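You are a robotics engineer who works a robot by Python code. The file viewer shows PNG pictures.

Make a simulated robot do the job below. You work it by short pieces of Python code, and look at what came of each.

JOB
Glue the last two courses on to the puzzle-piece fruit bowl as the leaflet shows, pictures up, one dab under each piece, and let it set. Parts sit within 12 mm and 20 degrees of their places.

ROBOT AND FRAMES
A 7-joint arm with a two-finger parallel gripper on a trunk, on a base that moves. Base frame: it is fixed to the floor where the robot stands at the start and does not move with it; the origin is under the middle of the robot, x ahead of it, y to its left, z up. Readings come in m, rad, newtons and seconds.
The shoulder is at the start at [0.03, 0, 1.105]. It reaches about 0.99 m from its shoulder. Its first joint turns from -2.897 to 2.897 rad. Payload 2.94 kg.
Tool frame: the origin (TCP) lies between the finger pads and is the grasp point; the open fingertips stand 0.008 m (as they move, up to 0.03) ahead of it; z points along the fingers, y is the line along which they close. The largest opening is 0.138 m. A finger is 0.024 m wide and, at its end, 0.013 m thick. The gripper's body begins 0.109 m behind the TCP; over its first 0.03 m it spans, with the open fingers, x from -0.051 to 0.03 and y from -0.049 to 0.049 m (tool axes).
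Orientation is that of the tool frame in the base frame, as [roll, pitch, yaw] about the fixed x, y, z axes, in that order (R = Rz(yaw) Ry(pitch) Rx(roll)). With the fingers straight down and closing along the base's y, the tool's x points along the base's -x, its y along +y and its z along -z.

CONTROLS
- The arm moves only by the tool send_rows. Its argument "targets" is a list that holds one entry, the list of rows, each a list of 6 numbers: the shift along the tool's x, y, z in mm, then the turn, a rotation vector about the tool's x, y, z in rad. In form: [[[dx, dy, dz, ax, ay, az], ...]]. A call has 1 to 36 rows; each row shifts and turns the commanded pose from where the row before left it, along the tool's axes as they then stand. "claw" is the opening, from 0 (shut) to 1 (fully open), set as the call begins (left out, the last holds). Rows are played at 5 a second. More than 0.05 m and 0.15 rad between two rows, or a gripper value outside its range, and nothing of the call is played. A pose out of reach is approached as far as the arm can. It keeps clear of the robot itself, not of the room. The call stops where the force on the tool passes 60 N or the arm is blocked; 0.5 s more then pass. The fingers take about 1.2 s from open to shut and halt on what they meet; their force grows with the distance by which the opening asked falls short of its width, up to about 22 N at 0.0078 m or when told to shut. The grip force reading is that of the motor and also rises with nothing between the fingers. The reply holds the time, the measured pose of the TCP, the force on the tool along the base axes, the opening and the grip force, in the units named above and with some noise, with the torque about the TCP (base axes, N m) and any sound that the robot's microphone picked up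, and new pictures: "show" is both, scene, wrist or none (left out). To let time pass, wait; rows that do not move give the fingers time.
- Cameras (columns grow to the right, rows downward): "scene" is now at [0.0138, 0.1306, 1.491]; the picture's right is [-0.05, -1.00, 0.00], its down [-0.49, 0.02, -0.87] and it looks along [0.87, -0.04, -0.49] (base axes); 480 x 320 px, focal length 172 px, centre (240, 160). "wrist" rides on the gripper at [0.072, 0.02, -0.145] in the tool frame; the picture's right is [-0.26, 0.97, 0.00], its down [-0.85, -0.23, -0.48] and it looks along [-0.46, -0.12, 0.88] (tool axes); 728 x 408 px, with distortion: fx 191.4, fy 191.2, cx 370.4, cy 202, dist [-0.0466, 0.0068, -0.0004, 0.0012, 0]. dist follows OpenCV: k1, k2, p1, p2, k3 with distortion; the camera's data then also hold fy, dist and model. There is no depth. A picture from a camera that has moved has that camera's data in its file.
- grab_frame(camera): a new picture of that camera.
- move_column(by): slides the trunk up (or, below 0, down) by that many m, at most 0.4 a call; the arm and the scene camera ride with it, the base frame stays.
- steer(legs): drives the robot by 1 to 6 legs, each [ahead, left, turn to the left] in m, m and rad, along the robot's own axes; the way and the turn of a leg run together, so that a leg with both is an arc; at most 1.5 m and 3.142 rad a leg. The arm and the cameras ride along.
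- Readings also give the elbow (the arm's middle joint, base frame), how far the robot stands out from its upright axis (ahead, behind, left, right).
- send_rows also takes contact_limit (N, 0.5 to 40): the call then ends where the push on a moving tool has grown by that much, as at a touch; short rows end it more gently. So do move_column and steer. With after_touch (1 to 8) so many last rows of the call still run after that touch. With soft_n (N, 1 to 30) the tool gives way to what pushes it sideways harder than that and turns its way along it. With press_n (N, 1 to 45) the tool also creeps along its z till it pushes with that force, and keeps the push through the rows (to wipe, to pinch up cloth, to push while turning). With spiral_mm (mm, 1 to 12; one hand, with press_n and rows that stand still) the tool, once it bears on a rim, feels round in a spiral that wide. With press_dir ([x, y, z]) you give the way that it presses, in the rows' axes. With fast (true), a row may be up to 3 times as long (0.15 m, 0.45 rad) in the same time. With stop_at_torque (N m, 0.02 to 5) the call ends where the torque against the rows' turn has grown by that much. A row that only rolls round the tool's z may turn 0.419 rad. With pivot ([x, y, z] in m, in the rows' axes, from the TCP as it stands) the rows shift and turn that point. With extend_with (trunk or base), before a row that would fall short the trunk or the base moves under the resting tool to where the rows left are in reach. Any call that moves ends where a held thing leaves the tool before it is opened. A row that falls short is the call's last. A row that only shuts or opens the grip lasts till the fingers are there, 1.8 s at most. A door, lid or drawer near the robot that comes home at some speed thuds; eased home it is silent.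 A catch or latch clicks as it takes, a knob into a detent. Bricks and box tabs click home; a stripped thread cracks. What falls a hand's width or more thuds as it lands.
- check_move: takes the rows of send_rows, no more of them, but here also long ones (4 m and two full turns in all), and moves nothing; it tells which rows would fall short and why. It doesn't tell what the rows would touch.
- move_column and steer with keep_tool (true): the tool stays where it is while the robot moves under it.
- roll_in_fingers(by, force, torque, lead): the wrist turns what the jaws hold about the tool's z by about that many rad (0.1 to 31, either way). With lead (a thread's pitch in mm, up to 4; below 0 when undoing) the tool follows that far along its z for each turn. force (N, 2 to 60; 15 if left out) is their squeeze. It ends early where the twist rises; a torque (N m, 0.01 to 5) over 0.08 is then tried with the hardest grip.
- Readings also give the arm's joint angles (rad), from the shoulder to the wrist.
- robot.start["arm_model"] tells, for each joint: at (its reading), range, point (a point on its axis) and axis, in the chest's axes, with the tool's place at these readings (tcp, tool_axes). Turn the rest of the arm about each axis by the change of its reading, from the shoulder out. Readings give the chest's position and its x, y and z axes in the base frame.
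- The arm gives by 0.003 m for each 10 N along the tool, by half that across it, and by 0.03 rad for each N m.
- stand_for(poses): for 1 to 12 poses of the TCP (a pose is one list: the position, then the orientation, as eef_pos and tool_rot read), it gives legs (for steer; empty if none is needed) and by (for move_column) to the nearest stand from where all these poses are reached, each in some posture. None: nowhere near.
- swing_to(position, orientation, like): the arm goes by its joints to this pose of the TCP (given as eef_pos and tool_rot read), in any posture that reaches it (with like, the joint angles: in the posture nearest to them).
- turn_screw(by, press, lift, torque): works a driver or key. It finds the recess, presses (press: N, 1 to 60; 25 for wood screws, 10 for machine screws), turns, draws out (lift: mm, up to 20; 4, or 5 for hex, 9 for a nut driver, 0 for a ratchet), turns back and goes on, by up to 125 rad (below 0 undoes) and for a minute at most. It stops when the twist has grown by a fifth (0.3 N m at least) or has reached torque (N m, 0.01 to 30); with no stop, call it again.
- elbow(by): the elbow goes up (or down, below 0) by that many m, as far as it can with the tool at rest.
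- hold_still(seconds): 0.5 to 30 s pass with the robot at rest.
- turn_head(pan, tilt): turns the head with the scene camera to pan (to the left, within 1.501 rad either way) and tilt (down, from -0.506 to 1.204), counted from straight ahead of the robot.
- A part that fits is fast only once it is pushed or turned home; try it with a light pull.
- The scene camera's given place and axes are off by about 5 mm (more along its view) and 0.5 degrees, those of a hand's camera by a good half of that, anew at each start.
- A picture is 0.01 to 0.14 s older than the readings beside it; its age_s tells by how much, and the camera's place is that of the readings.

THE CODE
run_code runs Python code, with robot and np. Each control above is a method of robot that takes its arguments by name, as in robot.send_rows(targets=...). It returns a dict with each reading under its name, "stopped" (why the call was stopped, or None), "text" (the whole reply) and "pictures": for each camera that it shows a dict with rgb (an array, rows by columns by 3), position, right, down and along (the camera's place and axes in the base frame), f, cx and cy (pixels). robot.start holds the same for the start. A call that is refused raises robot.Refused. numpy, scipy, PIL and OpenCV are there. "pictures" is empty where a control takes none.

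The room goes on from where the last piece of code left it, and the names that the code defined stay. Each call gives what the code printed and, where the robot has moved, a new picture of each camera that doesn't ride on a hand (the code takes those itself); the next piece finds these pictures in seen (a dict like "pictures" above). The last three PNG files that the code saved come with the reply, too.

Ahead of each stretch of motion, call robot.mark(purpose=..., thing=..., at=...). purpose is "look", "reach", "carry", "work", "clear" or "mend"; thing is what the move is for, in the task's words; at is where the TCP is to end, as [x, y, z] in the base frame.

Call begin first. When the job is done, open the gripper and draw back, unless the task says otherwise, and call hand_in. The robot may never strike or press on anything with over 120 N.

Request:
begin()

```text
The code runs in /workdir/runs/start0.
time_s: 0.0
eef_pos: [0.2666, -0.2325, 1.1135]
tool_rot: [3.14, -0.001, -3.14]
ft_force: [0.4, -0.1, -0.1]
moment: [-0.02, 0.01, -0.02]
finger_gap: 0.1383
grip_force: 0.1
joint angles: [-0.012, -0.168, -0.705, 2.025, -0.113, 1.248, -0.649]
elbow: [-0.0066, -0.0253, 1.4654]
trunk travel left (down, up): [-0.325, 0.129]
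robot x, y, heading: [0.0009, 0.0021, 0.002]
stands out: [0.317, 0.283, 0.283, 0.326]
chest position: [0.0008, -0.0005, 1.1044]
chest axes: [[1.0, 0.0, 0.0], [0.0, 1.0, 0.0], [0.0, 0.0, 1.0]]
head pan, tilt: [-0.047, 0.508]
at 0 s; pictures: scene
```

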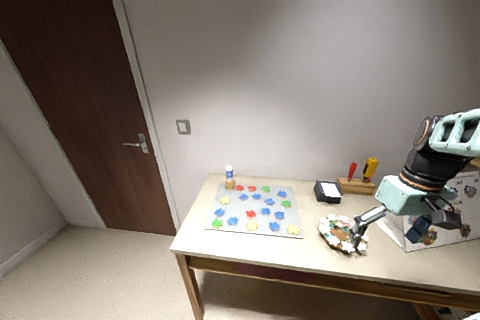

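```python
print(robot.start.keys())
print(robot.start['text'])
print(robot.start['arm_model'])
from PIL import Image
import cv2
def save(p,name,scale=1,crop=None):
    im=Image.fromarray(p['rgb'] if isinstance(p,dict) else p)
    if crop: im=im.crop(crop)
    if scale!=1: im=im.resize((int(im.width*scale),int(im.height*scale)),Image.BICUBIC)
    im.save(name)
r=robot.grab_frame(camera='scene'); print(r['text'], r.keys())
s0=r['pictures']['scene']; print({k:v for k,v in s0.items() if k!='rgb'})
save(s0,'s0.png',4,(160,120,480,300))
r=robot.grab_frame(camera='wrist'); w0=r['pictures']['wrist']; print({k:v for k,v in w0.items() if k!='rgb'})
save(w0,'w0.png',2)
```

```text
dict_keys(['stopped', 'text', 'time_s', 'eef_pos', 'tool_rot', 'ft_force', 'moment', 'finger_gap', 'grip_force', 'joint angles', 'elbow', 'trunk travel left (down, up)', 'robot x, y, heading', 'stands out', 'chest position', 'chest axes', 'head pan, tilt', 'pictures', 'arm_model'])
time_s: 0.0
eef_pos: [0.2666, -0.2325, 1.1135]
tool_rot: [3.14, -0.001, -3.14]
ft_force: [0.4, -0.1, -0.1]
moment: [-0.02, 0.01, -0.02]
finger_gap: 0.1383
grip_force: 0.1
joint angles: [-0.012, -0.168, -0.705, 2.025, -0.113, 1.248, -0.649]
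elbow: [-0.0066, -0.0253, 1.4654]
trunk travel left (down, up): [-0.325, 0.129]
robot x, y, heading: [0.0009, 0.0021, 0.002]
stands out: [0.317, 0.283, 0.283, 0.326]
chest position: [0.0008, -0.0005, 1.1044]
chest axes: [[1.0, 0.0, 0.0], [0.0, 1.0, 0.0], [0.0, 0.0, 1.0]]
head pan, tilt: [-0.047, 0.508]
{'at': [-0.01204, -0.16773, -0.70476, 2.02441, -0.11397, 1.24739, -0.64944], 'range': [[-2.86234, 2.86234], [-1.46608, 2.05949], [-2.56563, 2.56563], [0.03491, 2.56563], [-2.86234, 2.86234], [-2.00713, 2.00713], [-3.00197, 3.00197]], 'point': [[0.03, 0.0, -0.14], [0.03, 0.0, 0.0], [0.012, -0.0002, 0.1065], [-0.0041, -0.0226, 0.3593], [0.0867, -0.0964, 0.3559], [0.2664, -0.2329, 0.2803], [0.2665, -0.2329, 0.2103]], 'axis': [[0.0, 0.0, -1.0], [-0.0121, 0.9999, 0.0], [-0.1669, -0.002, 0.986], [0.6295, 0.7694, 0.1082], [0.7552, -0.5733, -0.3177], [0.6047, 0.7965, 0.0003], [0.0003, 0.0001, -1.0]], 'slides': [False, False, False, False, False, False, False], 'tcp': [0.2665, -0.2328, 0.0083], 'tool_axes': [[-1.0, 0.0, -0.0003], [0.0, 1.0, 0.0001], [0.0003, 0.0001, -1.0]]}
taken dict_keys(['stopped', 'text', 'taken', 'pictures'])
{'position': array([0.0138, 0.1306, 1.491 ]), 'right': array([-0.0469, -0.9989,  0.    ]), 'down': array([-0.4862,  0.0228, -0.8735]), 'along': array([ 0.8726, -0.041 , -0.4867]), 'f': 171.7, 'cx': 240.0, 'cy': 160.0, 'age_s': 0.026}
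{'position': array([ 0.1933, -0.2148,  1.2575]), 'right': array([0.2605, 0.9655, 0.001 ]), 'down': array([ 0.8488, -0.2295,  0.4762]), 'along': array([ 0.46  , -0.1232, -0.8793]), 'f': 191.4, 'cx': 370.4, 'cy': 202.0, 'fy': 191.2, 'dist': array([-0.0466,  0.0068, -0.0004,  0.0012,  0.    ]), 'model': 'radial', 'age_s': 0.057}
at 0 s; pictures: s0.png, w0.png
```

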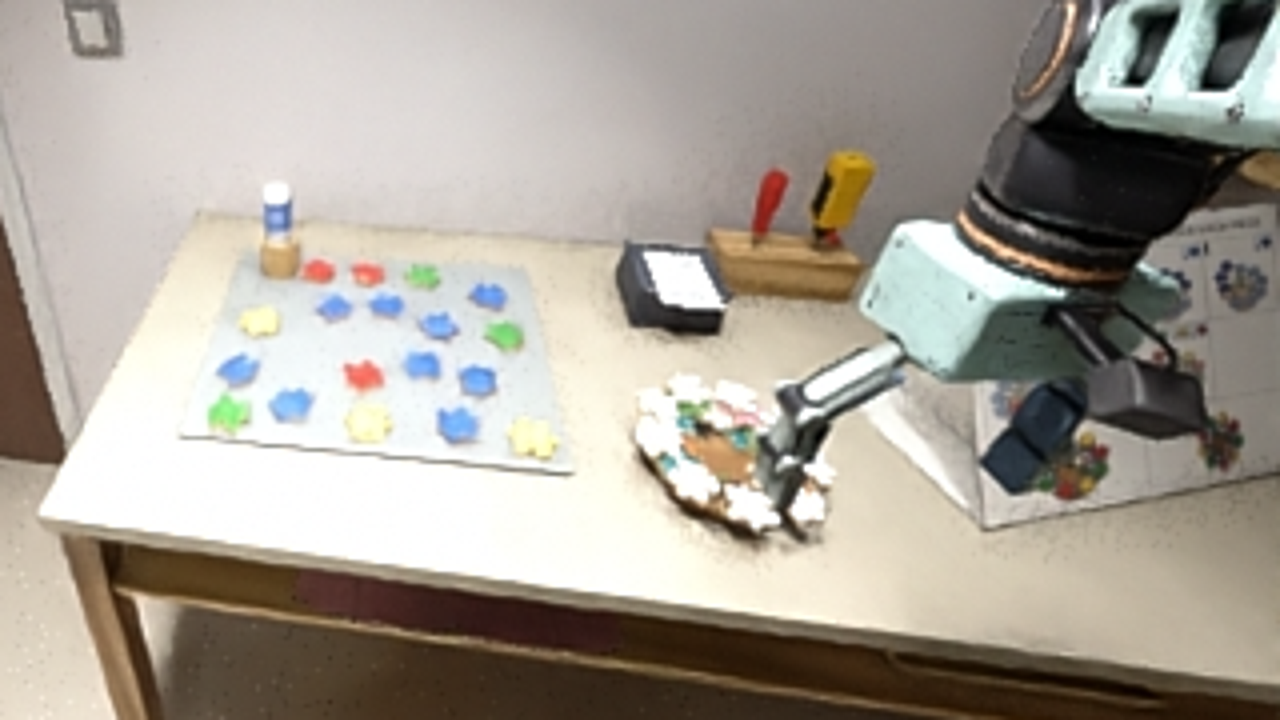

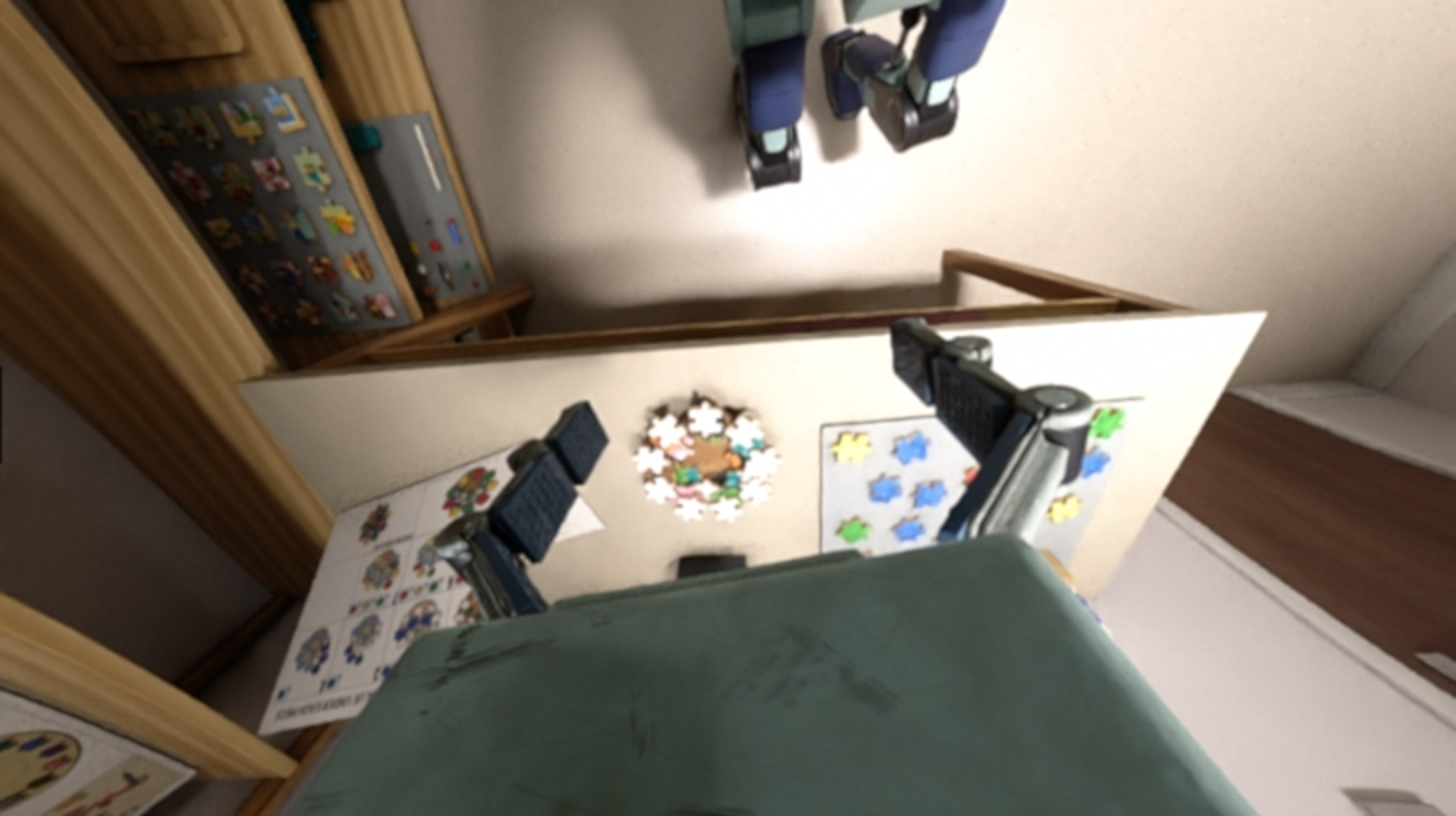

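```python
from scipy.spatial.transform import Rotation as Rot
np.set_printoptions(precision=4,suppress=True,linewidth=150)
def camR(p): return np.array([p['right'],p['down'],p['along']]).T
def Kd(p):
    K=np.array([[p['f'],0,p['cx']],[0,p.get('fy',p['f']),p['cy']],[0,0,1.]])
    return K,np.array(p.get('dist',np.zeros(5)),float)
def ray(p,uv):
    K,d=Kd(p)
    uv=np.array(uv,float).reshape(-1,1,2)
    n=cv2.undistortPointsIter(uv,K,d,None,None,(3,100,1e-9)).reshape(-1,2)
    v=np.c_[n,np.ones(len(n))]@camR(p).T
    return v/np.linalg.norm(v,axis=1,keepdims=True)
def onz(p,uv,z):
    v=ray(p,uv); o=np.array(p['position'])
    out=o+v*((z-o[2])/v[:,2:3])
    return out[0] if np.ndim(uv)==1 else out
def proj(p,P):
    K,d=Kd(p); P2=np.array(P,float).reshape(-1,3)
    c=(P2-p['position'])@camR(p)
    x=c[:,0]/c[:,2]; y=c[:,1]/c[:,2]; r2=x*x+y*y
    k=1+d[0]*r2+d[1]*r2*r2+d[4]*r2**3
    xd=x*k+2*d[2]*x*y+d[3]*(r2+2*x*x); yd=y*k+d[2]*(r2+2*y*y)+2*d[3]*x*y
    out=np.c_[K[0,0]*xd+K[0,2],K[1,1]*yd+K[1,2]]
    out[c[:,2]<=0]=-1e4
    return out[0] if np.ndim(P)==1 else out
def tri(obs):
    A=np.zeros((3,3));b=np.zeros(3)
    for p,uv in obs:
        v=ray(p,uv)[0];M=np.eye(3)-np.outer(v,v);A+=M;b+=M@p['position']
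    X=np.linalg.solve(A,b)
    return X,[np.round(proj(p,X)-uv,1) for p,uv in obs]
def S(u,v): return (160+u/4-.5,120+v/4-.5)
def W(u,v): return (u/2-.5,v/2-.5)
print('mat near right',tri([(s0,S(573,471)),(w0,W(821,425))]))
print('table near left',tri([(s0,S(40,517)),(w0,W(1265,313))]))
print('yellow',tri([(s0,S(533,438)),(w0,W(851,447))]))
print('green',tri([(s0,S(228,413)),(w0,W(1107,423))]))
print('green2',tri([(s0,S(504,335)),(w0,W(853,529))]))
save(w0,'a.png',5,(110,200,330,380))
save(w0,'b.png',6,(300,180,480,290))
def avg(cam,n=8):
    ps=[robot.grab_frame(camera=cam)['pictures'][cam] for i in range(n)]
    p=dict(ps[-1]); p['rgb']=np.clip(np.mean([q['rgb'].astype(float) for q in ps],0)+.5,0,255).astype(np.uint8)
    for k in ['position','right','down','along']: p[k]=np.mean([q[k] for q in ps],0)
    return p
s1=avg('scene'); save(s1,'c.png',6,(300,140,480,280))
```

```text
mat near right (array([ 0.5026, -0.1788,  0.8007]), [array([0.6, 2.1]), array([1.1, 3. ])])
table near left (array([0.4864, 0.4131, 0.7929]), [array([-0.1,  0.8]), array([0.6, 1.2])])
yellow (array([ 0.5448, -0.1442,  0.8076]), [array([0.3, 1.7]), array([0.8, 2.6])])
green (array([0.5984, 0.2181, 0.8103]), [array([-0. ,  1.3]), array([0.8, 2. ])])
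green2 (array([ 0.7272, -0.161 ,  0.7951]), [array([-0. ,  1.6]), array([0.4, 2.8])])
at 0 s; pictures: a.png, b.png, c.png
```

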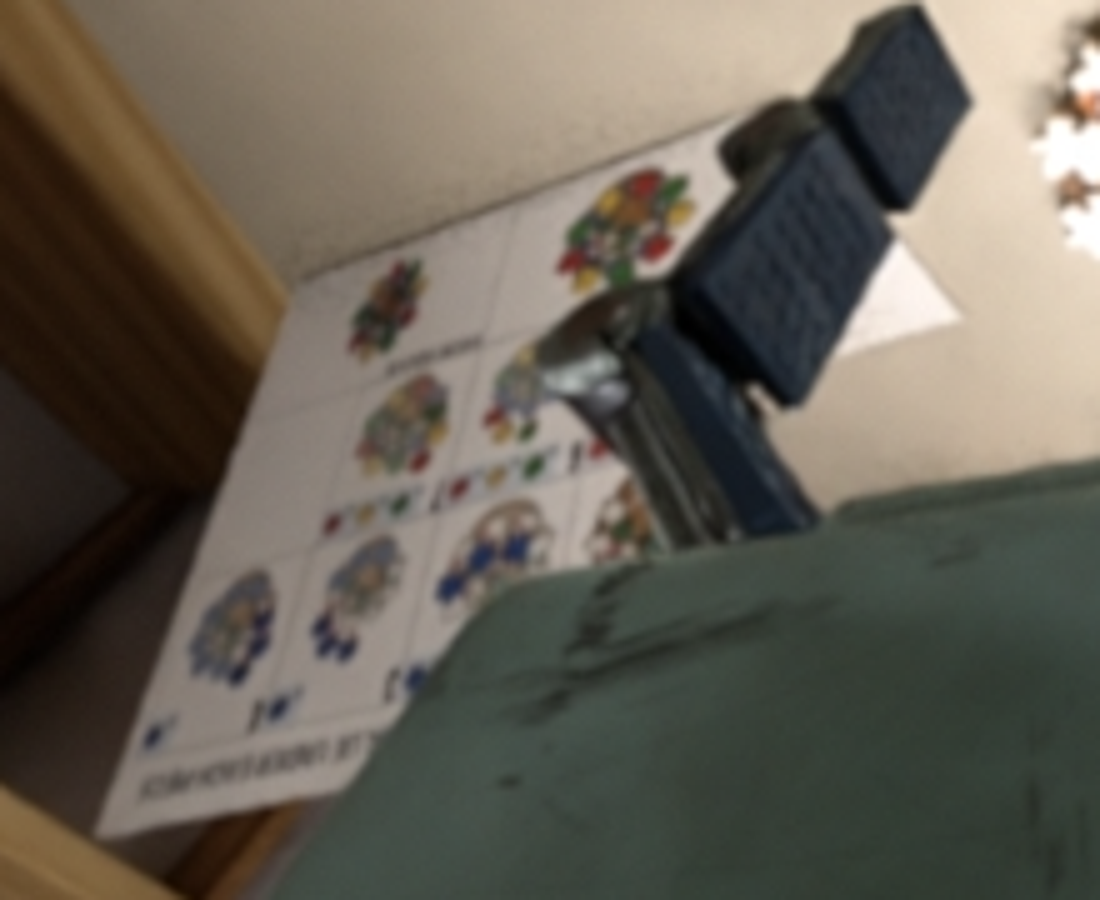

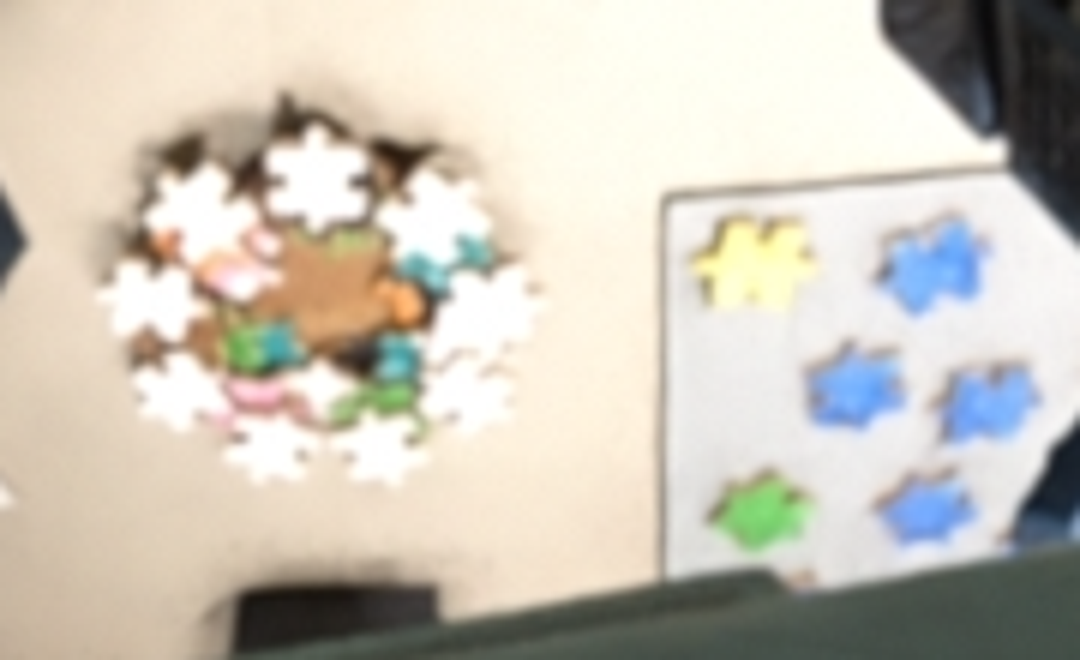

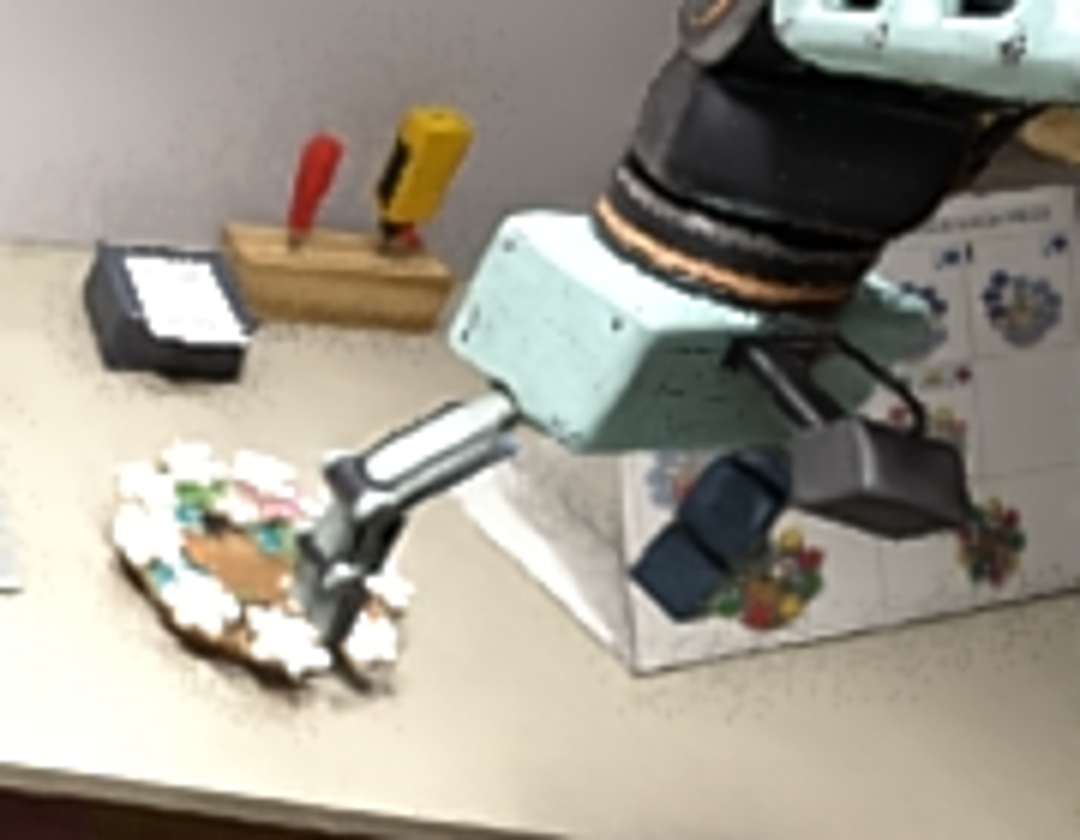

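```python
print('top right',tri([(s1,(477.2,170.8)),(w0,(129,367.1))]))
print('bl',onz(s1,(405.5,252),0.8),'br',onz(w0,(169.5,255.5),0.8), 'stand back', onz(w0,(302,263.5),0.8))
print('bowl',onz(w0,W(707,460),0.84), onz(s1,(343,232),0.84))
print('glue',onz(s1,S(281,270),0.8), 'timer',onz(s1,S(675,325),0.8))
robot.mark(purpose='look',thing='leaflet',at=[0.2666,-0.2325,1.1135])
r=robot.turn_head(pan=-0.6,tilt=0.7); print(r['text'])
s2=avg('scene'); save(s2,'a.png',3)
```

```text
top right (array([ 0.6566, -1.0582,  1.0383]), [array([2.2, 0.8]), array([2.6, 1. ])])
bl [ 0.4241 -0.5871  0.8   ] br [ 0.4544 -0.9957  0.8   ] stand back [ 0.5987 -0.5604  0.8   ]
bowl [ 0.4809 -0.3406  0.84  ] [ 0.5027 -0.3507  0.84  ]
glue [0.8984 0.1552 0.8   ] timer [ 0.7437 -0.416   0.8   ]
time_s: 1.6
eef_pos: [0.2666, -0.2325, 1.1135]
tool_rot: [3.14, -0.001, -3.14]
ft_force: [-0.5, -0.3, -0.6]
moment: [0.0, -0.01, 0.02]
finger_gap: 0.1383
grip_force: 0.0
joint angles: [-0.012, -0.168, -0.705, 2.025, -0.113, 1.248, -0.649]
elbow: [-0.0066, -0.0253, 1.4654]
trunk travel left (down, up): [-0.325, 0.129]
robot x, y, heading: [0.0009, 0.0021, 0.002]
stands out: [0.317, 0.283, 0.283, 0.326]
chest position: [0.0008, -0.0005, 1.1044]
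chest axes: [[1.0, 0.0, 0.0], [0.0, 1.0, 0.0], [0.0, 0.0, 1.0]]
head pan, tilt: [-0.599, 0.7]
at 2 s; pictures: scene, a.png
```

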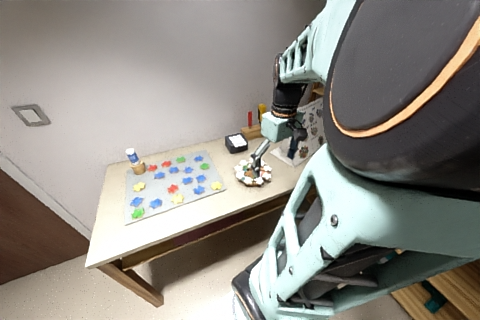

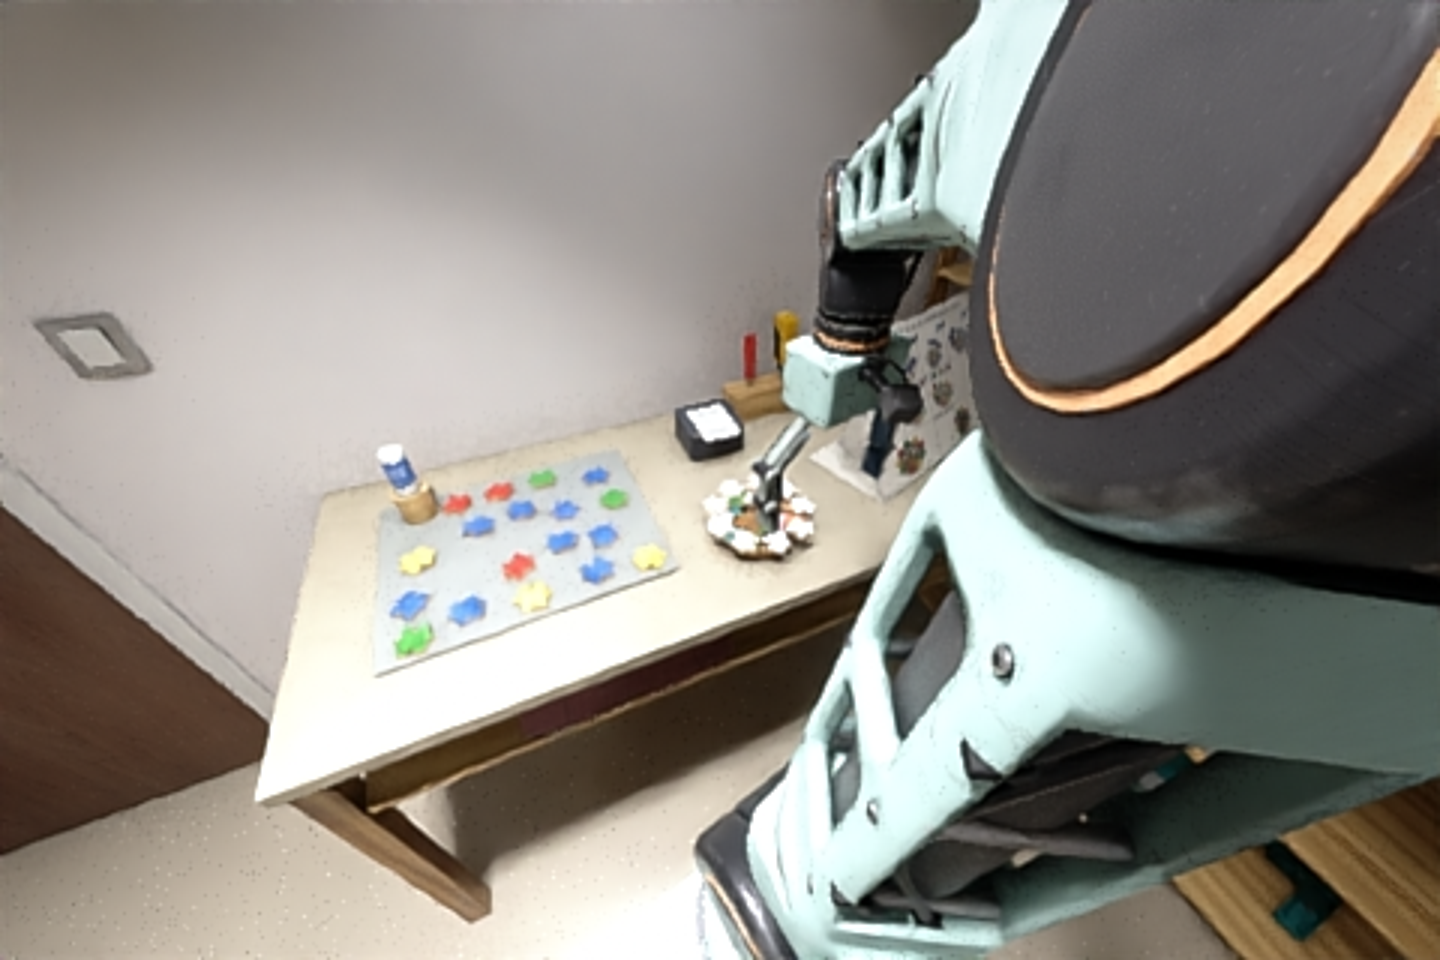

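```python
print('table leg foot',onz(w0,W(530,290),0), onz(w0,W(948,255),0))
print('table near right',onz(w0,W(238,383),0.8))
for z in (0.1,0.2,0.3,0.4,0.5): print(z,onz(w0,W(403,0),z),onz(w0,W(497,288),z),'|',onz(w0,W(283,0),z),onz(w0,W(425,320),z))
for z in (0.7,0.8,0.9,1.0,1.1): print(z,onz(w0,W(25,0),z),onz(w0,W(280,370),z),'|',onz(w0,W(0,595),z),onz(w0,W(295,765),z))
def virt(p,pos_dir,up=(0,0,1),f=400,size=(1000,800)):
    a=np.array(pos_dir,float);a/=np.linalg.norm(a); rt=np.cross(a,up);rt/=np.linalg.norm(rt);dn=np.cross(a,rt)
    u,v=np.meshgrid(np.arange(size[0])-size[0]/2,np.arange(size[1])-size[1]/2)
    P=p['position']+a+u.reshape(-1,1)/f*rt+v.reshape(-1,1)/f*dn
    uv=proj(p,P).astype(np.float32).reshape(size[1],size[0],2)
    return cv2.remap(p['rgb'],uv[...,0],uv[...,1],cv2.INTER_CUBIC)
w1=avg('wrist')
im=virt(w1,(0.3,-1,-0.7),f=450); save((255*(im/255.)**0.7).astype(np.uint8),'a.png')
```

```text
table leg foot [ 0.258  -0.9479  0.    ] [0.5036 0.3707 0.    ]
table near right [ 0.213  -0.9578  0.8   ]
0.1 [-0.4218 -0.853   0.1   ] [ 0.2194 -0.9848  0.1   ] | [-0.5017 -1.1238  0.1   ] [ 0.2417 -1.2662  0.1   ]
0.2 [-0.3686 -0.7979  0.2   ] [ 0.2172 -0.9182  0.2   ] | [-0.4416 -1.0453  0.2   ] [ 0.2375 -1.1754  0.2   ]
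0.3 [-0.3155 -0.7427  0.3   ] [ 0.2149 -0.8517  0.3   ] | [-0.3816 -0.9667  0.3   ] [ 0.2333 -1.0845  0.3   ]
0.4 [-0.2623 -0.6876  0.4   ] [ 0.2126 -0.7852  0.4   ] | [-0.3216 -0.8882  0.4   ] [ 0.2291 -0.9937  0.4   ]
0.5 [-0.2092 -0.6325  0.5   ] [ 0.2104 -0.7187  0.5   ] | [-0.2615 -0.8097  0.5   ] [ 0.225  -0.9029  0.5   ]
0.7 [-0.2065 -0.9214  0.7   ] [ 0.2187 -1.0237  0.7   ] | [ 0.5238 -2.2437  0.7   ] [ 1.6096 -2.4659  0.7   ]
0.8 [-0.1348 -0.7947  0.8   ] [ 0.2142 -0.8786  0.8   ] | [ 0.4645 -1.8797  0.8   ] [ 1.3556 -2.0621  0.8   ]
0.9 [-0.0631 -0.6679  0.9   ] [ 0.2096 -0.7335  0.9   ] | [ 0.4052 -1.5158  0.9   ] [ 1.1015 -1.6583  0.9   ]
1.0 [ 0.0087 -0.5412  1.    ] [ 0.205  -0.5884  1.    ] | [ 0.3459 -1.1519  1.    ] [ 0.8475 -1.2545  1.    ]
1.1 [ 0.0804 -0.4144  1.1   ] [ 0.2005 -0.4433  1.1   ] | [ 0.2867 -0.788   1.1   ] [ 0.5934 -0.8508  1.1   ]
at 2 s; pictures: a.png
```

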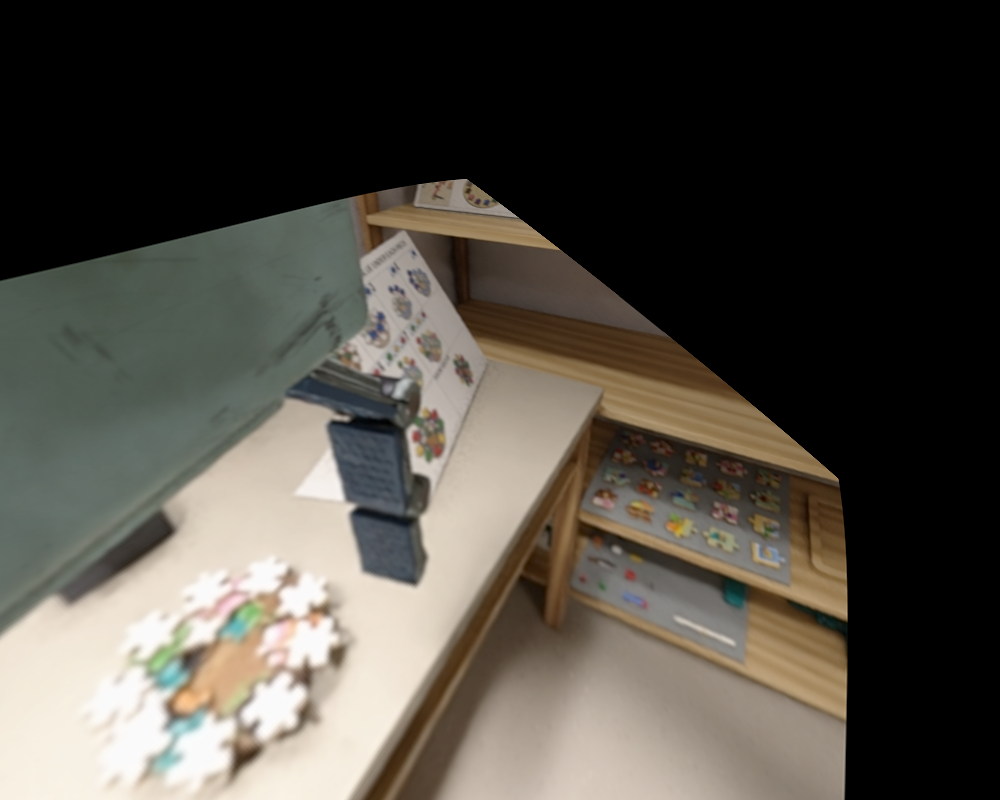

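```python
from scipy.spatial.transform import Slerp
state={'r':r}
def pose_of(r): return np.array(r['eef_pos'],float),Rot.from_euler('xyz',r['tool_rot']).as_matrix()
def eul(R): return Rot.from_matrix(R).as_euler('xyz').tolist()
R0=np.diag([-1.,1,-1])
def Rz(a): return Rot.from_euler('z',a).as_matrix()
def Rdown(yaw_deg,tilt_deg=0):
    # yaw: heading of tool -x (0: camera on robot side); tilt>0: fingers lean along the heading
    return Rz(np.radians(yaw_deg))@Rot.from_euler('y',-np.radians(tilt_deg)).as_matrix()@R0
def rows_from(p,R,poses):
    rows=[]
    for q,Q in poses:
        d=R.T@(np.array(q)-p)*1000; w=Rot.from_matrix(R.T@Q).as_rotvec()
        rows.append([float(x) for x in np.r_[d,w]]); p,R=np.array(q,float),Q
    return rows
def lin(p,R,q,Q,step=0.045,astep=0.14):
    ang=Rot.from_matrix(R.T@Q).magnitude()
    n=max(1,int(np.ceil(max(np.linalg.norm(np.array(q)-p)/step,ang/astep))))
    w=Rot.from_matrix(R.T@Q).as_rotvec()
    return [(p+(np.array(q)-p)*t,R@Rot.from_rotvec(w*t).as_matrix()) for t in np.arange(1,n+1)/n]
# wrist camera mount from the first picture
p0,Rt0=pose_of(robot.start)
Rc_t=Rt0.T@camR(w1); pc_t=Rt0.T@(w1['position']-p0); print(Rc_t,pc_t)
def fake(p,R):
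    c=dict(w1); c['position']=np.array(p)+R@pc_t; M=R@Rc_t
    c['right'],c['down'],c['along']=M[:,0],M[:,1],M[:,2]; return c
BL=np.array([0.424,-0.587,0.8]);BR=np.array([0.47,-0.995,0.8]);TL=np.array([0.60,-0.565,1.05]);TR=TL+BR-BL
for p,R in [((0.43,-0.70,1.03),Rdown(-25,52)),((0.42,-0.72,1.03),Rdown(-20,55)),((0.42,-0.74,1.05),Rdown(-20,60))]:
    c=fake(p,R); print(c['position'],proj(c,[BL,BR,TR,TL]).round())
    print(robot.check_move(targets=[rows_from(p0,Rt0,[(p,R)])])['text'])
ps=[[0.9,0.155,0.9]+eul(Rdown(0)),[0.9,0.08,0.81]+eul(Rdown(0)),[0.49,-0.44,0.85]+eul(Rdown(0)),[0.6,0.218,0.81]+eul(Rdown(0))]
print(robot.stand_for(poses=ps)['text'])
```

```text
[[-0.262  -0.848  -0.4608]
 [ 0.9651 -0.2301 -0.1253]
 [ 0.0003 -0.4774  0.8786]] [ 0.0733  0.018  -0.1439]
[ 0.2939 -0.6166  1.0608] [[ 425. -121.]
 [ 246.  134.]
 [ 333.  241.]
 [ 540.  191.]]
every row is in reach
[ 0.2759 -0.6483  1.0525] [[ 461. -137.]
 [ 237.  122.]
 [ 329.  235.]
 [ 538.  187.]]
every row is in reach
[ 0.2746 -0.6679  1.0585] [[ 519. -320.]
 [ 231.   95.]
 [ 331.  216.]
 [ 549.  161.]]
every row is in reach
legs: [[0.225, 0.075, 0.0]]
by: 0.0
at 2 s; pictures: scene
```

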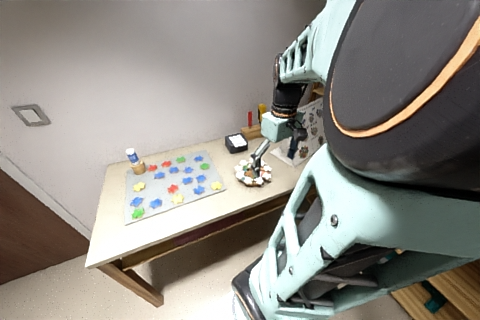

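```python
mask=np.zeros((408,728),np.uint8)
body=np.array([(285,816),(425,630),(555,603),(860,548),(1020,533),(1260,816)])/2
fl=np.array([(585,400),(610,440),(575,490),(540,560),(550,610),(490,625),(432,545),(490,510),(510,455)])/2
fr=np.array([(890,322),(922,318),(990,340),(1020,388),(1092,390),(1085,475),(1030,545),(940,540),(975,470),(895,375)])/2
for poly in (body,fl,fr): cv2.fillPoly(mask,[poly.astype(np.int32)],1)
def fk(q,chest):
    m=robot.start['arm_model']; T=np.eye(4); pts=[]
    for i in range(7):
        a=np.array(m['axis'][i]);a/=np.linalg.norm(a);pt=np.array(m['point'][i])
        pts.append((T@np.r_[pt,1])[:3]+chest)
        Ri=Rot.from_rotvec(a*(q[i]-m['at'][i])).as_matrix();Ti=np.eye(4);Ti[:3,:3]=Ri;Ti[:3,3]=pt-Ri@pt;T=T@Ti
    return (T@np.r_[m['tcp'],1])[:3]+chest,T[:3,:3]@np.array(m['tool_axes']).T,np.array(pts)
print(fk(robot.start['joint angles'],np.array([0,0,1.1044])))
ex=BR-BL;ey=TL-BL;nn=np.cross(ex,ey);nn/=np.linalg.norm(nn);print(nn)
g=np.array([(a,b) for a in np.linspace(0.02,0.98,9) for b in np.linspace(0.02,0.98,7)]);G=BL+g[:,:1]*ex+g[:,1:]*ey
rng=np.random.default_rng(0);res=[]
for i in range(40000):
    p=np.array([rng.uniform(.3,.55),rng.uniform(-.85,-.5),rng.uniform(.9,1.15)]);yaw=rng.uniform(-70,20);t=rng.uniform(0,70)
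    R=Rdown(yaw,t)
    if np.linalg.norm(p-0.272*R[:,2]-[.03,0,1.105])>0.705: continue
    if min((p+s*0.09*R[:,1]+0.01*R[:,2]-BL)@nn for s in(-1,1))<0.06: continue
    c=fake(p,R);uv=proj(c,G)
    ins=(uv[:,0]>2)&(uv[:,0]<725)&(uv[:,1]>2)&(uv[:,1]<405)
    vis=ins.copy();vis[ins]=mask[uv[ins,1].astype(int),uv[ins,0].astype(int)]==0
    if vis.mean()<0.85: continue
    dx=proj(c,G+0.001*ex/np.linalg.norm(ex))-uv;dy=proj(c,G+0.001*ey/np.linalg.norm(ey))-uv
    sv=np.linalg.svd(np.stack([dx,dy],-1),compute_uv=False)[:,1]
    res.append((vis.mean(),np.mean(sv[vis]),sv[vis].min(),*p,yaw,t))
res=np.array(res);print(len(res))
for th in(0.85,0.92,0.98):
    a=res[res[:,0]>=th];print(a[np.argsort(-a[:,1]-a[:,2])[:4]])
```

```text
(array([ 0.2663, -0.2324,  1.1126]), array([[-1.    ,  0.001 ,  0.0002],
       [ 0.001 ,  1.    ,  0.0016],
       [-0.0002,  0.0016, -1.    ]]), array([[ 0.03  ,  0.    ,  0.9644],
       [ 0.03  ,  0.    ,  1.1044],
       [ 0.012 , -0.0002,  1.2109],
       [-0.0042, -0.0226,  1.4637],
       [ 0.0866, -0.0964,  1.4602],
       [ 0.2662, -0.2329,  1.3846],
       [ 0.2663, -0.2328,  1.3146]]))
[-0.8105 -0.0914  0.5786]
7151
[[ 0.8889  0.764   0.7279  0.4449 -0.5541  0.985  19.6255 26.5547]
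 [ 0.9683  0.7263  0.6821  0.4915 -0.5442  1.0468 17.4188 25.9558]
 [ 0.9524  0.6961  0.6511  0.4643 -0.5652  1.0429 17.9241 28.7182]
 [ 0.9365  0.7237  0.6147  0.4801 -0.5404  1.0284 15.165  32.1182]]
[[ 0.9683  0.7263  0.6821  0.4915 -0.5442  1.0468 17.4188 25.9558]
 [ 0.9524  0.6961  0.6511  0.4643 -0.5652  1.0429 17.9241 28.7182]
 [ 0.9365  0.7237  0.6147  0.4801 -0.5404  1.0284 15.165  32.1182]
 [ 0.9206  0.7359  0.5683  0.4683 -0.5675  1.0394 18.091  39.924 ]]
[[ 0.9841  0.5975  0.5592  0.4726 -0.5006  1.1275 18.5535 26.0191]
 [ 0.9841  0.605   0.5078  0.4654 -0.5361  1.0906 14.0488 32.3351]
 [ 0.9841  0.5851  0.5208  0.4829 -0.5044  1.1237 13.9961 29.5985]
 [ 0.9841  0.5811  0.4853  0.5075 -0.5046  1.1011 10.1478 29.1334]]
at 2 s; pictures: none, as the robot has not moved
```

```python
import time
log=[]
def cur(): return pose_of(state['r'])
def brief(r):
    p,R=pose_of(r)
    print('t %.1f'%r['time_s'],'pos',p,'rot',np.round(r['tool_rot'],3),'F',r['ft_force'],'gap',r['finger_gap'],'grip',r['grip_force'],'STOP' if r['stopped'] else '',r['stopped'] or '', [ (k,r[k]) for k in r if 'sound' in k or 'heard' in k])
def send(poses,quiet=False,start=None,**kw):
    p,R=start if start is not None else cur()
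    rows=rows_from(p,R,poses)
    r=robot.send_rows(targets=[rows],**kw); state['r']=r; log.append(r)
    if not quiet: brief(r)
    return r
def ease(p,R,q,Q,step=0.045,astep=0.14,nmin=1):
    q=np.array(q,float);w=Rot.from_matrix(R.T@Q).as_rotvec()
    L=max(np.linalg.norm(q-p)/step,np.linalg.norm(w)/astep)
    n=max(nmin,int(np.ceil(L))+(1 if L>2 else 0))
    if n>=3:
        v=np.ones(n);v[0]=v[-1]=0.5
    else: v=np.ones(n)
    ts=np.cumsum(v)/v.sum()
    return [(p+(q-p)*t,R@Rot.from_rotvec(w*t).as_matrix()) for t in ts]
pl=np.array([0.455,-0.565,1.0]);Rl=Rdown(15,27)
c=fake(pl,Rl);uv=proj(c,G)
print(c['position'],proj(c,[BL,BR,TR,TL]).round(),[(pl+s*0.09*Rl[:,1]+0.01*Rl[:,2]-BL)@nn for s in(-1,1)])
p,R=cur();path=ease(p,R,pl,Rl)
print(robot.check_move(targets=[rows_from(p,R,path)])['text'])
robot.mark(purpose='look',thing='leaflet',at=pl.tolist())
r=send(path);print(r['text'])
w2=avg('wrist',12);save(w2,'a.png',2)
def rect(p,O,ex,ey,W_,H_,interp=cv2.INTER_CUBIC):
    a,b=np.meshgrid((np.arange(W_)+.5)/W_,(np.arange(H_)+.5)/H_)
    P=O+a.reshape(-1,1)*ex+b.reshape(-1,1)*ey
    uv=proj(p,P).astype(np.float32).reshape(H_,W_,2)
    return cv2.remap(p['rgb'],uv[...,0],uv[...,1],interp)
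save(rect(w2,TL-0.1*ex+0.1*ey,1.2*ex,-1.2*ey,1400,1050),'b.png')
```

```text
[ 0.3241 -0.5814  1.0949] [[338.  67.]
 [ 58. 118.]
 [ 93. 328.]
 [374. 294.]] [np.float64(0.06883532720235383), np.float64(0.09070567636854533)]
every row is in reach
t 4.2 pos [ 0.4534 -0.5655  1.0015] rot [-3.14   0.469 -2.878] F [-0.9, -0.7, -0.7] gap 0.1383 grip 0.1   []
time_s: 4.2
eef_pos: [0.4534, -0.5655, 1.0015]
tool_rot: [-3.14, 0.469, -2.878]
ft_force: [-0.9, -0.7, -0.7]
moment: [0.0, 0.01, 0.02]
finger_gap: 0.1383
grip_force: 0.1
joint angles: [0.916, 1.033, -0.504, 0.761, 0.909, 1.417, -1.595]
elbow: [0.2125, -0.2658, 1.2681]
joints allow a turn about the tool's z of: [4.538, -1.396]
trunk travel left (down, up): [-0.325, 0.129]
robot x, y, heading: [0.0009, 0.0021, 0.002]
stands out: [0.489, 0.283, 0.283, 0.665]
chest position: [0.0007, -0.0004, 1.1044]
chest axes: [[1.0, 0.0, 0.0001], [0.0, 1.0, -0.0001], [-0.0001, 0.0001, 1.0]]
head pan, tilt: [-0.599, 0.7]
at 4 s; pictures: scene, a.png, b.png
```

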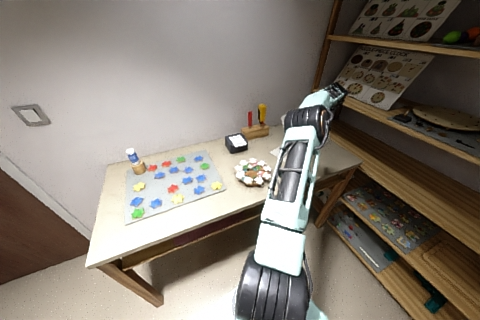

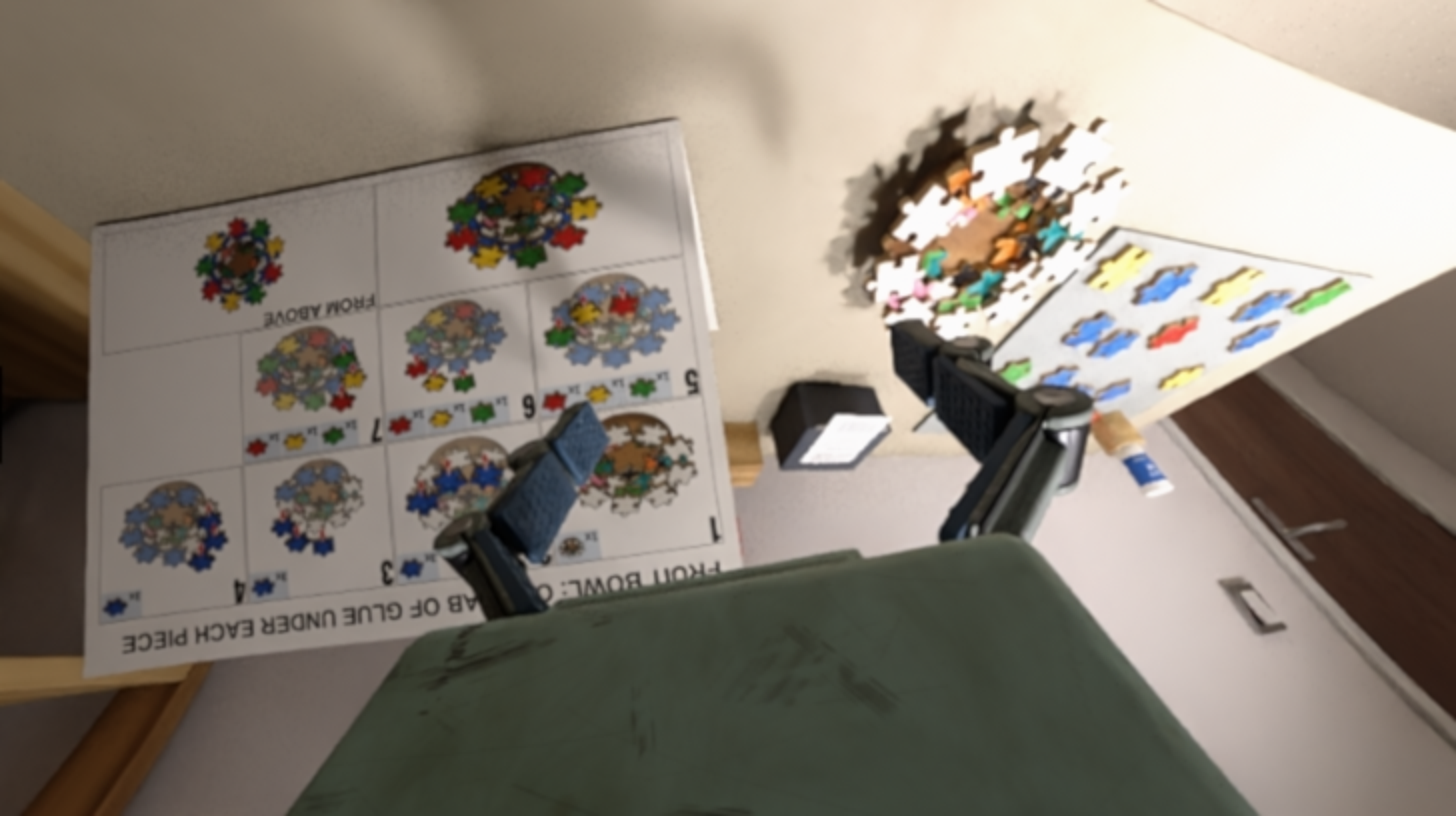

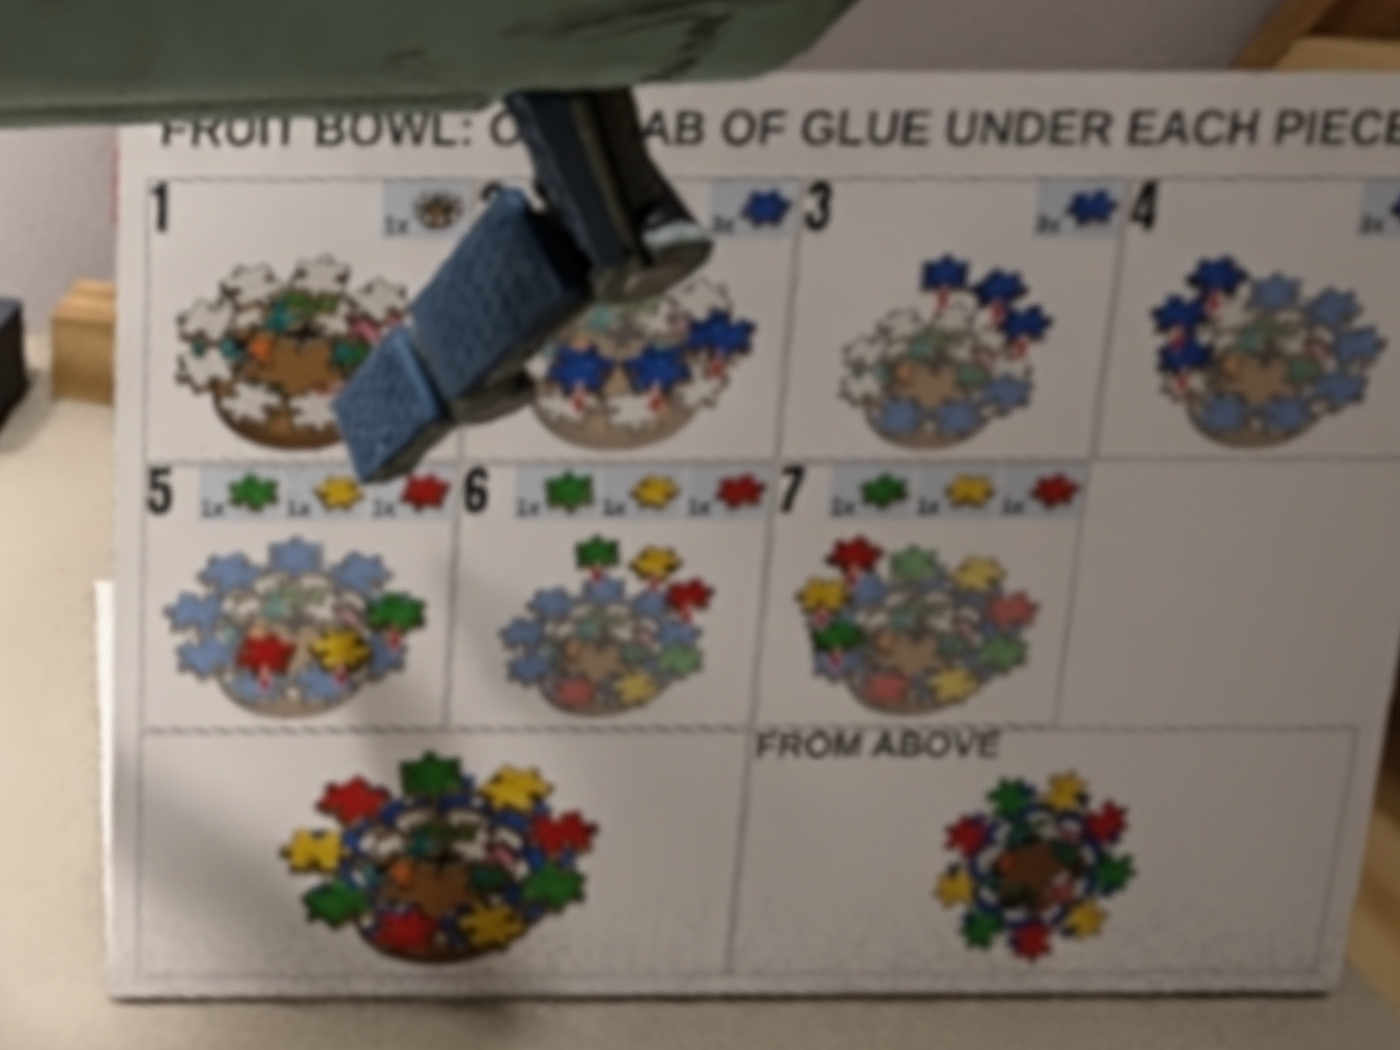

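```python
from scipy.optimize import least_squares
w2=avg('wrist',30)
cs={'BL':W(679,119),'BR':W(93,226),'TR':W(84,676)}
# frame corners of the printed grid
gr={'bl':W(668,133),'br':W(105,235),'tl':W(722,543),'tr':W(99,623)}
print(onz(w2,cs['BL'],0.8),onz(w2,cs['BR'],0.8))
print(tri([(w2,cs['BR']),(w1,(169.5,255.5))]),tri([(w2,cs['TR']),(w1,(129,367.1)),(s1,(477.2,170.8))]),tri([(w2,cs['BL']),(s1,(405.5,252))]))
# sheet as rectangle
def f(x):
    O=x[:3];R=Rot.from_rotvec(x[3:6]).as_matrix();a=R[:,0]*x[6];b=R[:,1]*x[7]
    P=[O,O+a,O+b,O+a+b]
    return np.r_[(proj(w2,P)-np.array([gr['bl'],gr['br'],gr['tl'],gr['tr']])).ravel(),(O[2]-0.806)*1000,a[2]*300]
R_=np.array([ex/np.linalg.norm(ex),np.cross(nn,ex)/np.linalg.norm(ex),nn]).T
sol=least_squares(f,np.r_[BL,Rot.from_matrix(R_).as_rotvec(),0.42,0.28]);x=sol.x;print(x,sol.fun)
LO=x[:3];LR=Rot.from_rotvec(x[3:6]).as_matrix();La=LR[:,0]*x[6];Lb=LR[:,1]*x[7];print(LO,La,Lb,LR[:,2])
def leaf(p,a0,a1,b0,b1,ppm=10,gam=0.75,sharp=0):
    im=rect(p,LO+a0*La+b1*Lb,(a1-a0)*La,-(b1-b0)*Lb,int((a1-a0)*np.linalg.norm(La)*1000*ppm),int((b1-b0)*np.linalg.norm(Lb)*1000*ppm),cv2.INTER_LANCZOS4).astype(float)
    im=im/np.percentile(im.reshape(-1,3),90,axis=0)*0.95
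    return (255*np.clip(im,0,1)**gam).astype(np.uint8)
def sharpen(p,s=1.0,k=1.5):
    q=dict(p);a=p['rgb'].astype(np.float32);q['rgb']=np.clip(a+k*(a-cv2.GaussianBlur(a,(0,0),s)),0,255).astype(np.uint8);return q
w2s=sharpen(w2)
save(leaf(w2s,-0.02,1.02,-0.02,1.1,3.4),'a.png');save(leaf(w2s,0.6,0.9,0,0.31,10),'b.png');save(leaf(w2s,0.08,0.42,0,0.31,10),'c.png')
```

```text
[ 0.4134 -0.5853  0.8   ] [ 0.4618 -1.0014  0.8   ]
(array([ 0.4717, -1.0391,  0.7741]), [array([-3. , -1.5]), array([0.7, 0.4])]) (array([ 0.6303, -1.0103,  1.0545]), [array([ 2.4, -1.9]), array([1. , 2.7]), array([2.1, 1.2])]) (array([ 0.4173, -0.5841,  0.8028]), [array([1.3, 4.1]), array([1.1, 1.2])])
[ 0.4195 -0.5938  0.806   0.849  -0.7542 -1.313   0.4038  0.2624] [-0.4133  0.1494  0.0122 -0.0962  0.3909  0.0225 -0.0356 -0.0831  0.0002 -0.269 ]
[ 0.4195 -0.5938  0.806 ] [ 0.0461 -0.4012 -0.0009] [0.1308 0.0145 0.227 ] [-0.8593 -0.0998  0.5017]
at 4 s; pictures: a.png, b.png, c.png
```

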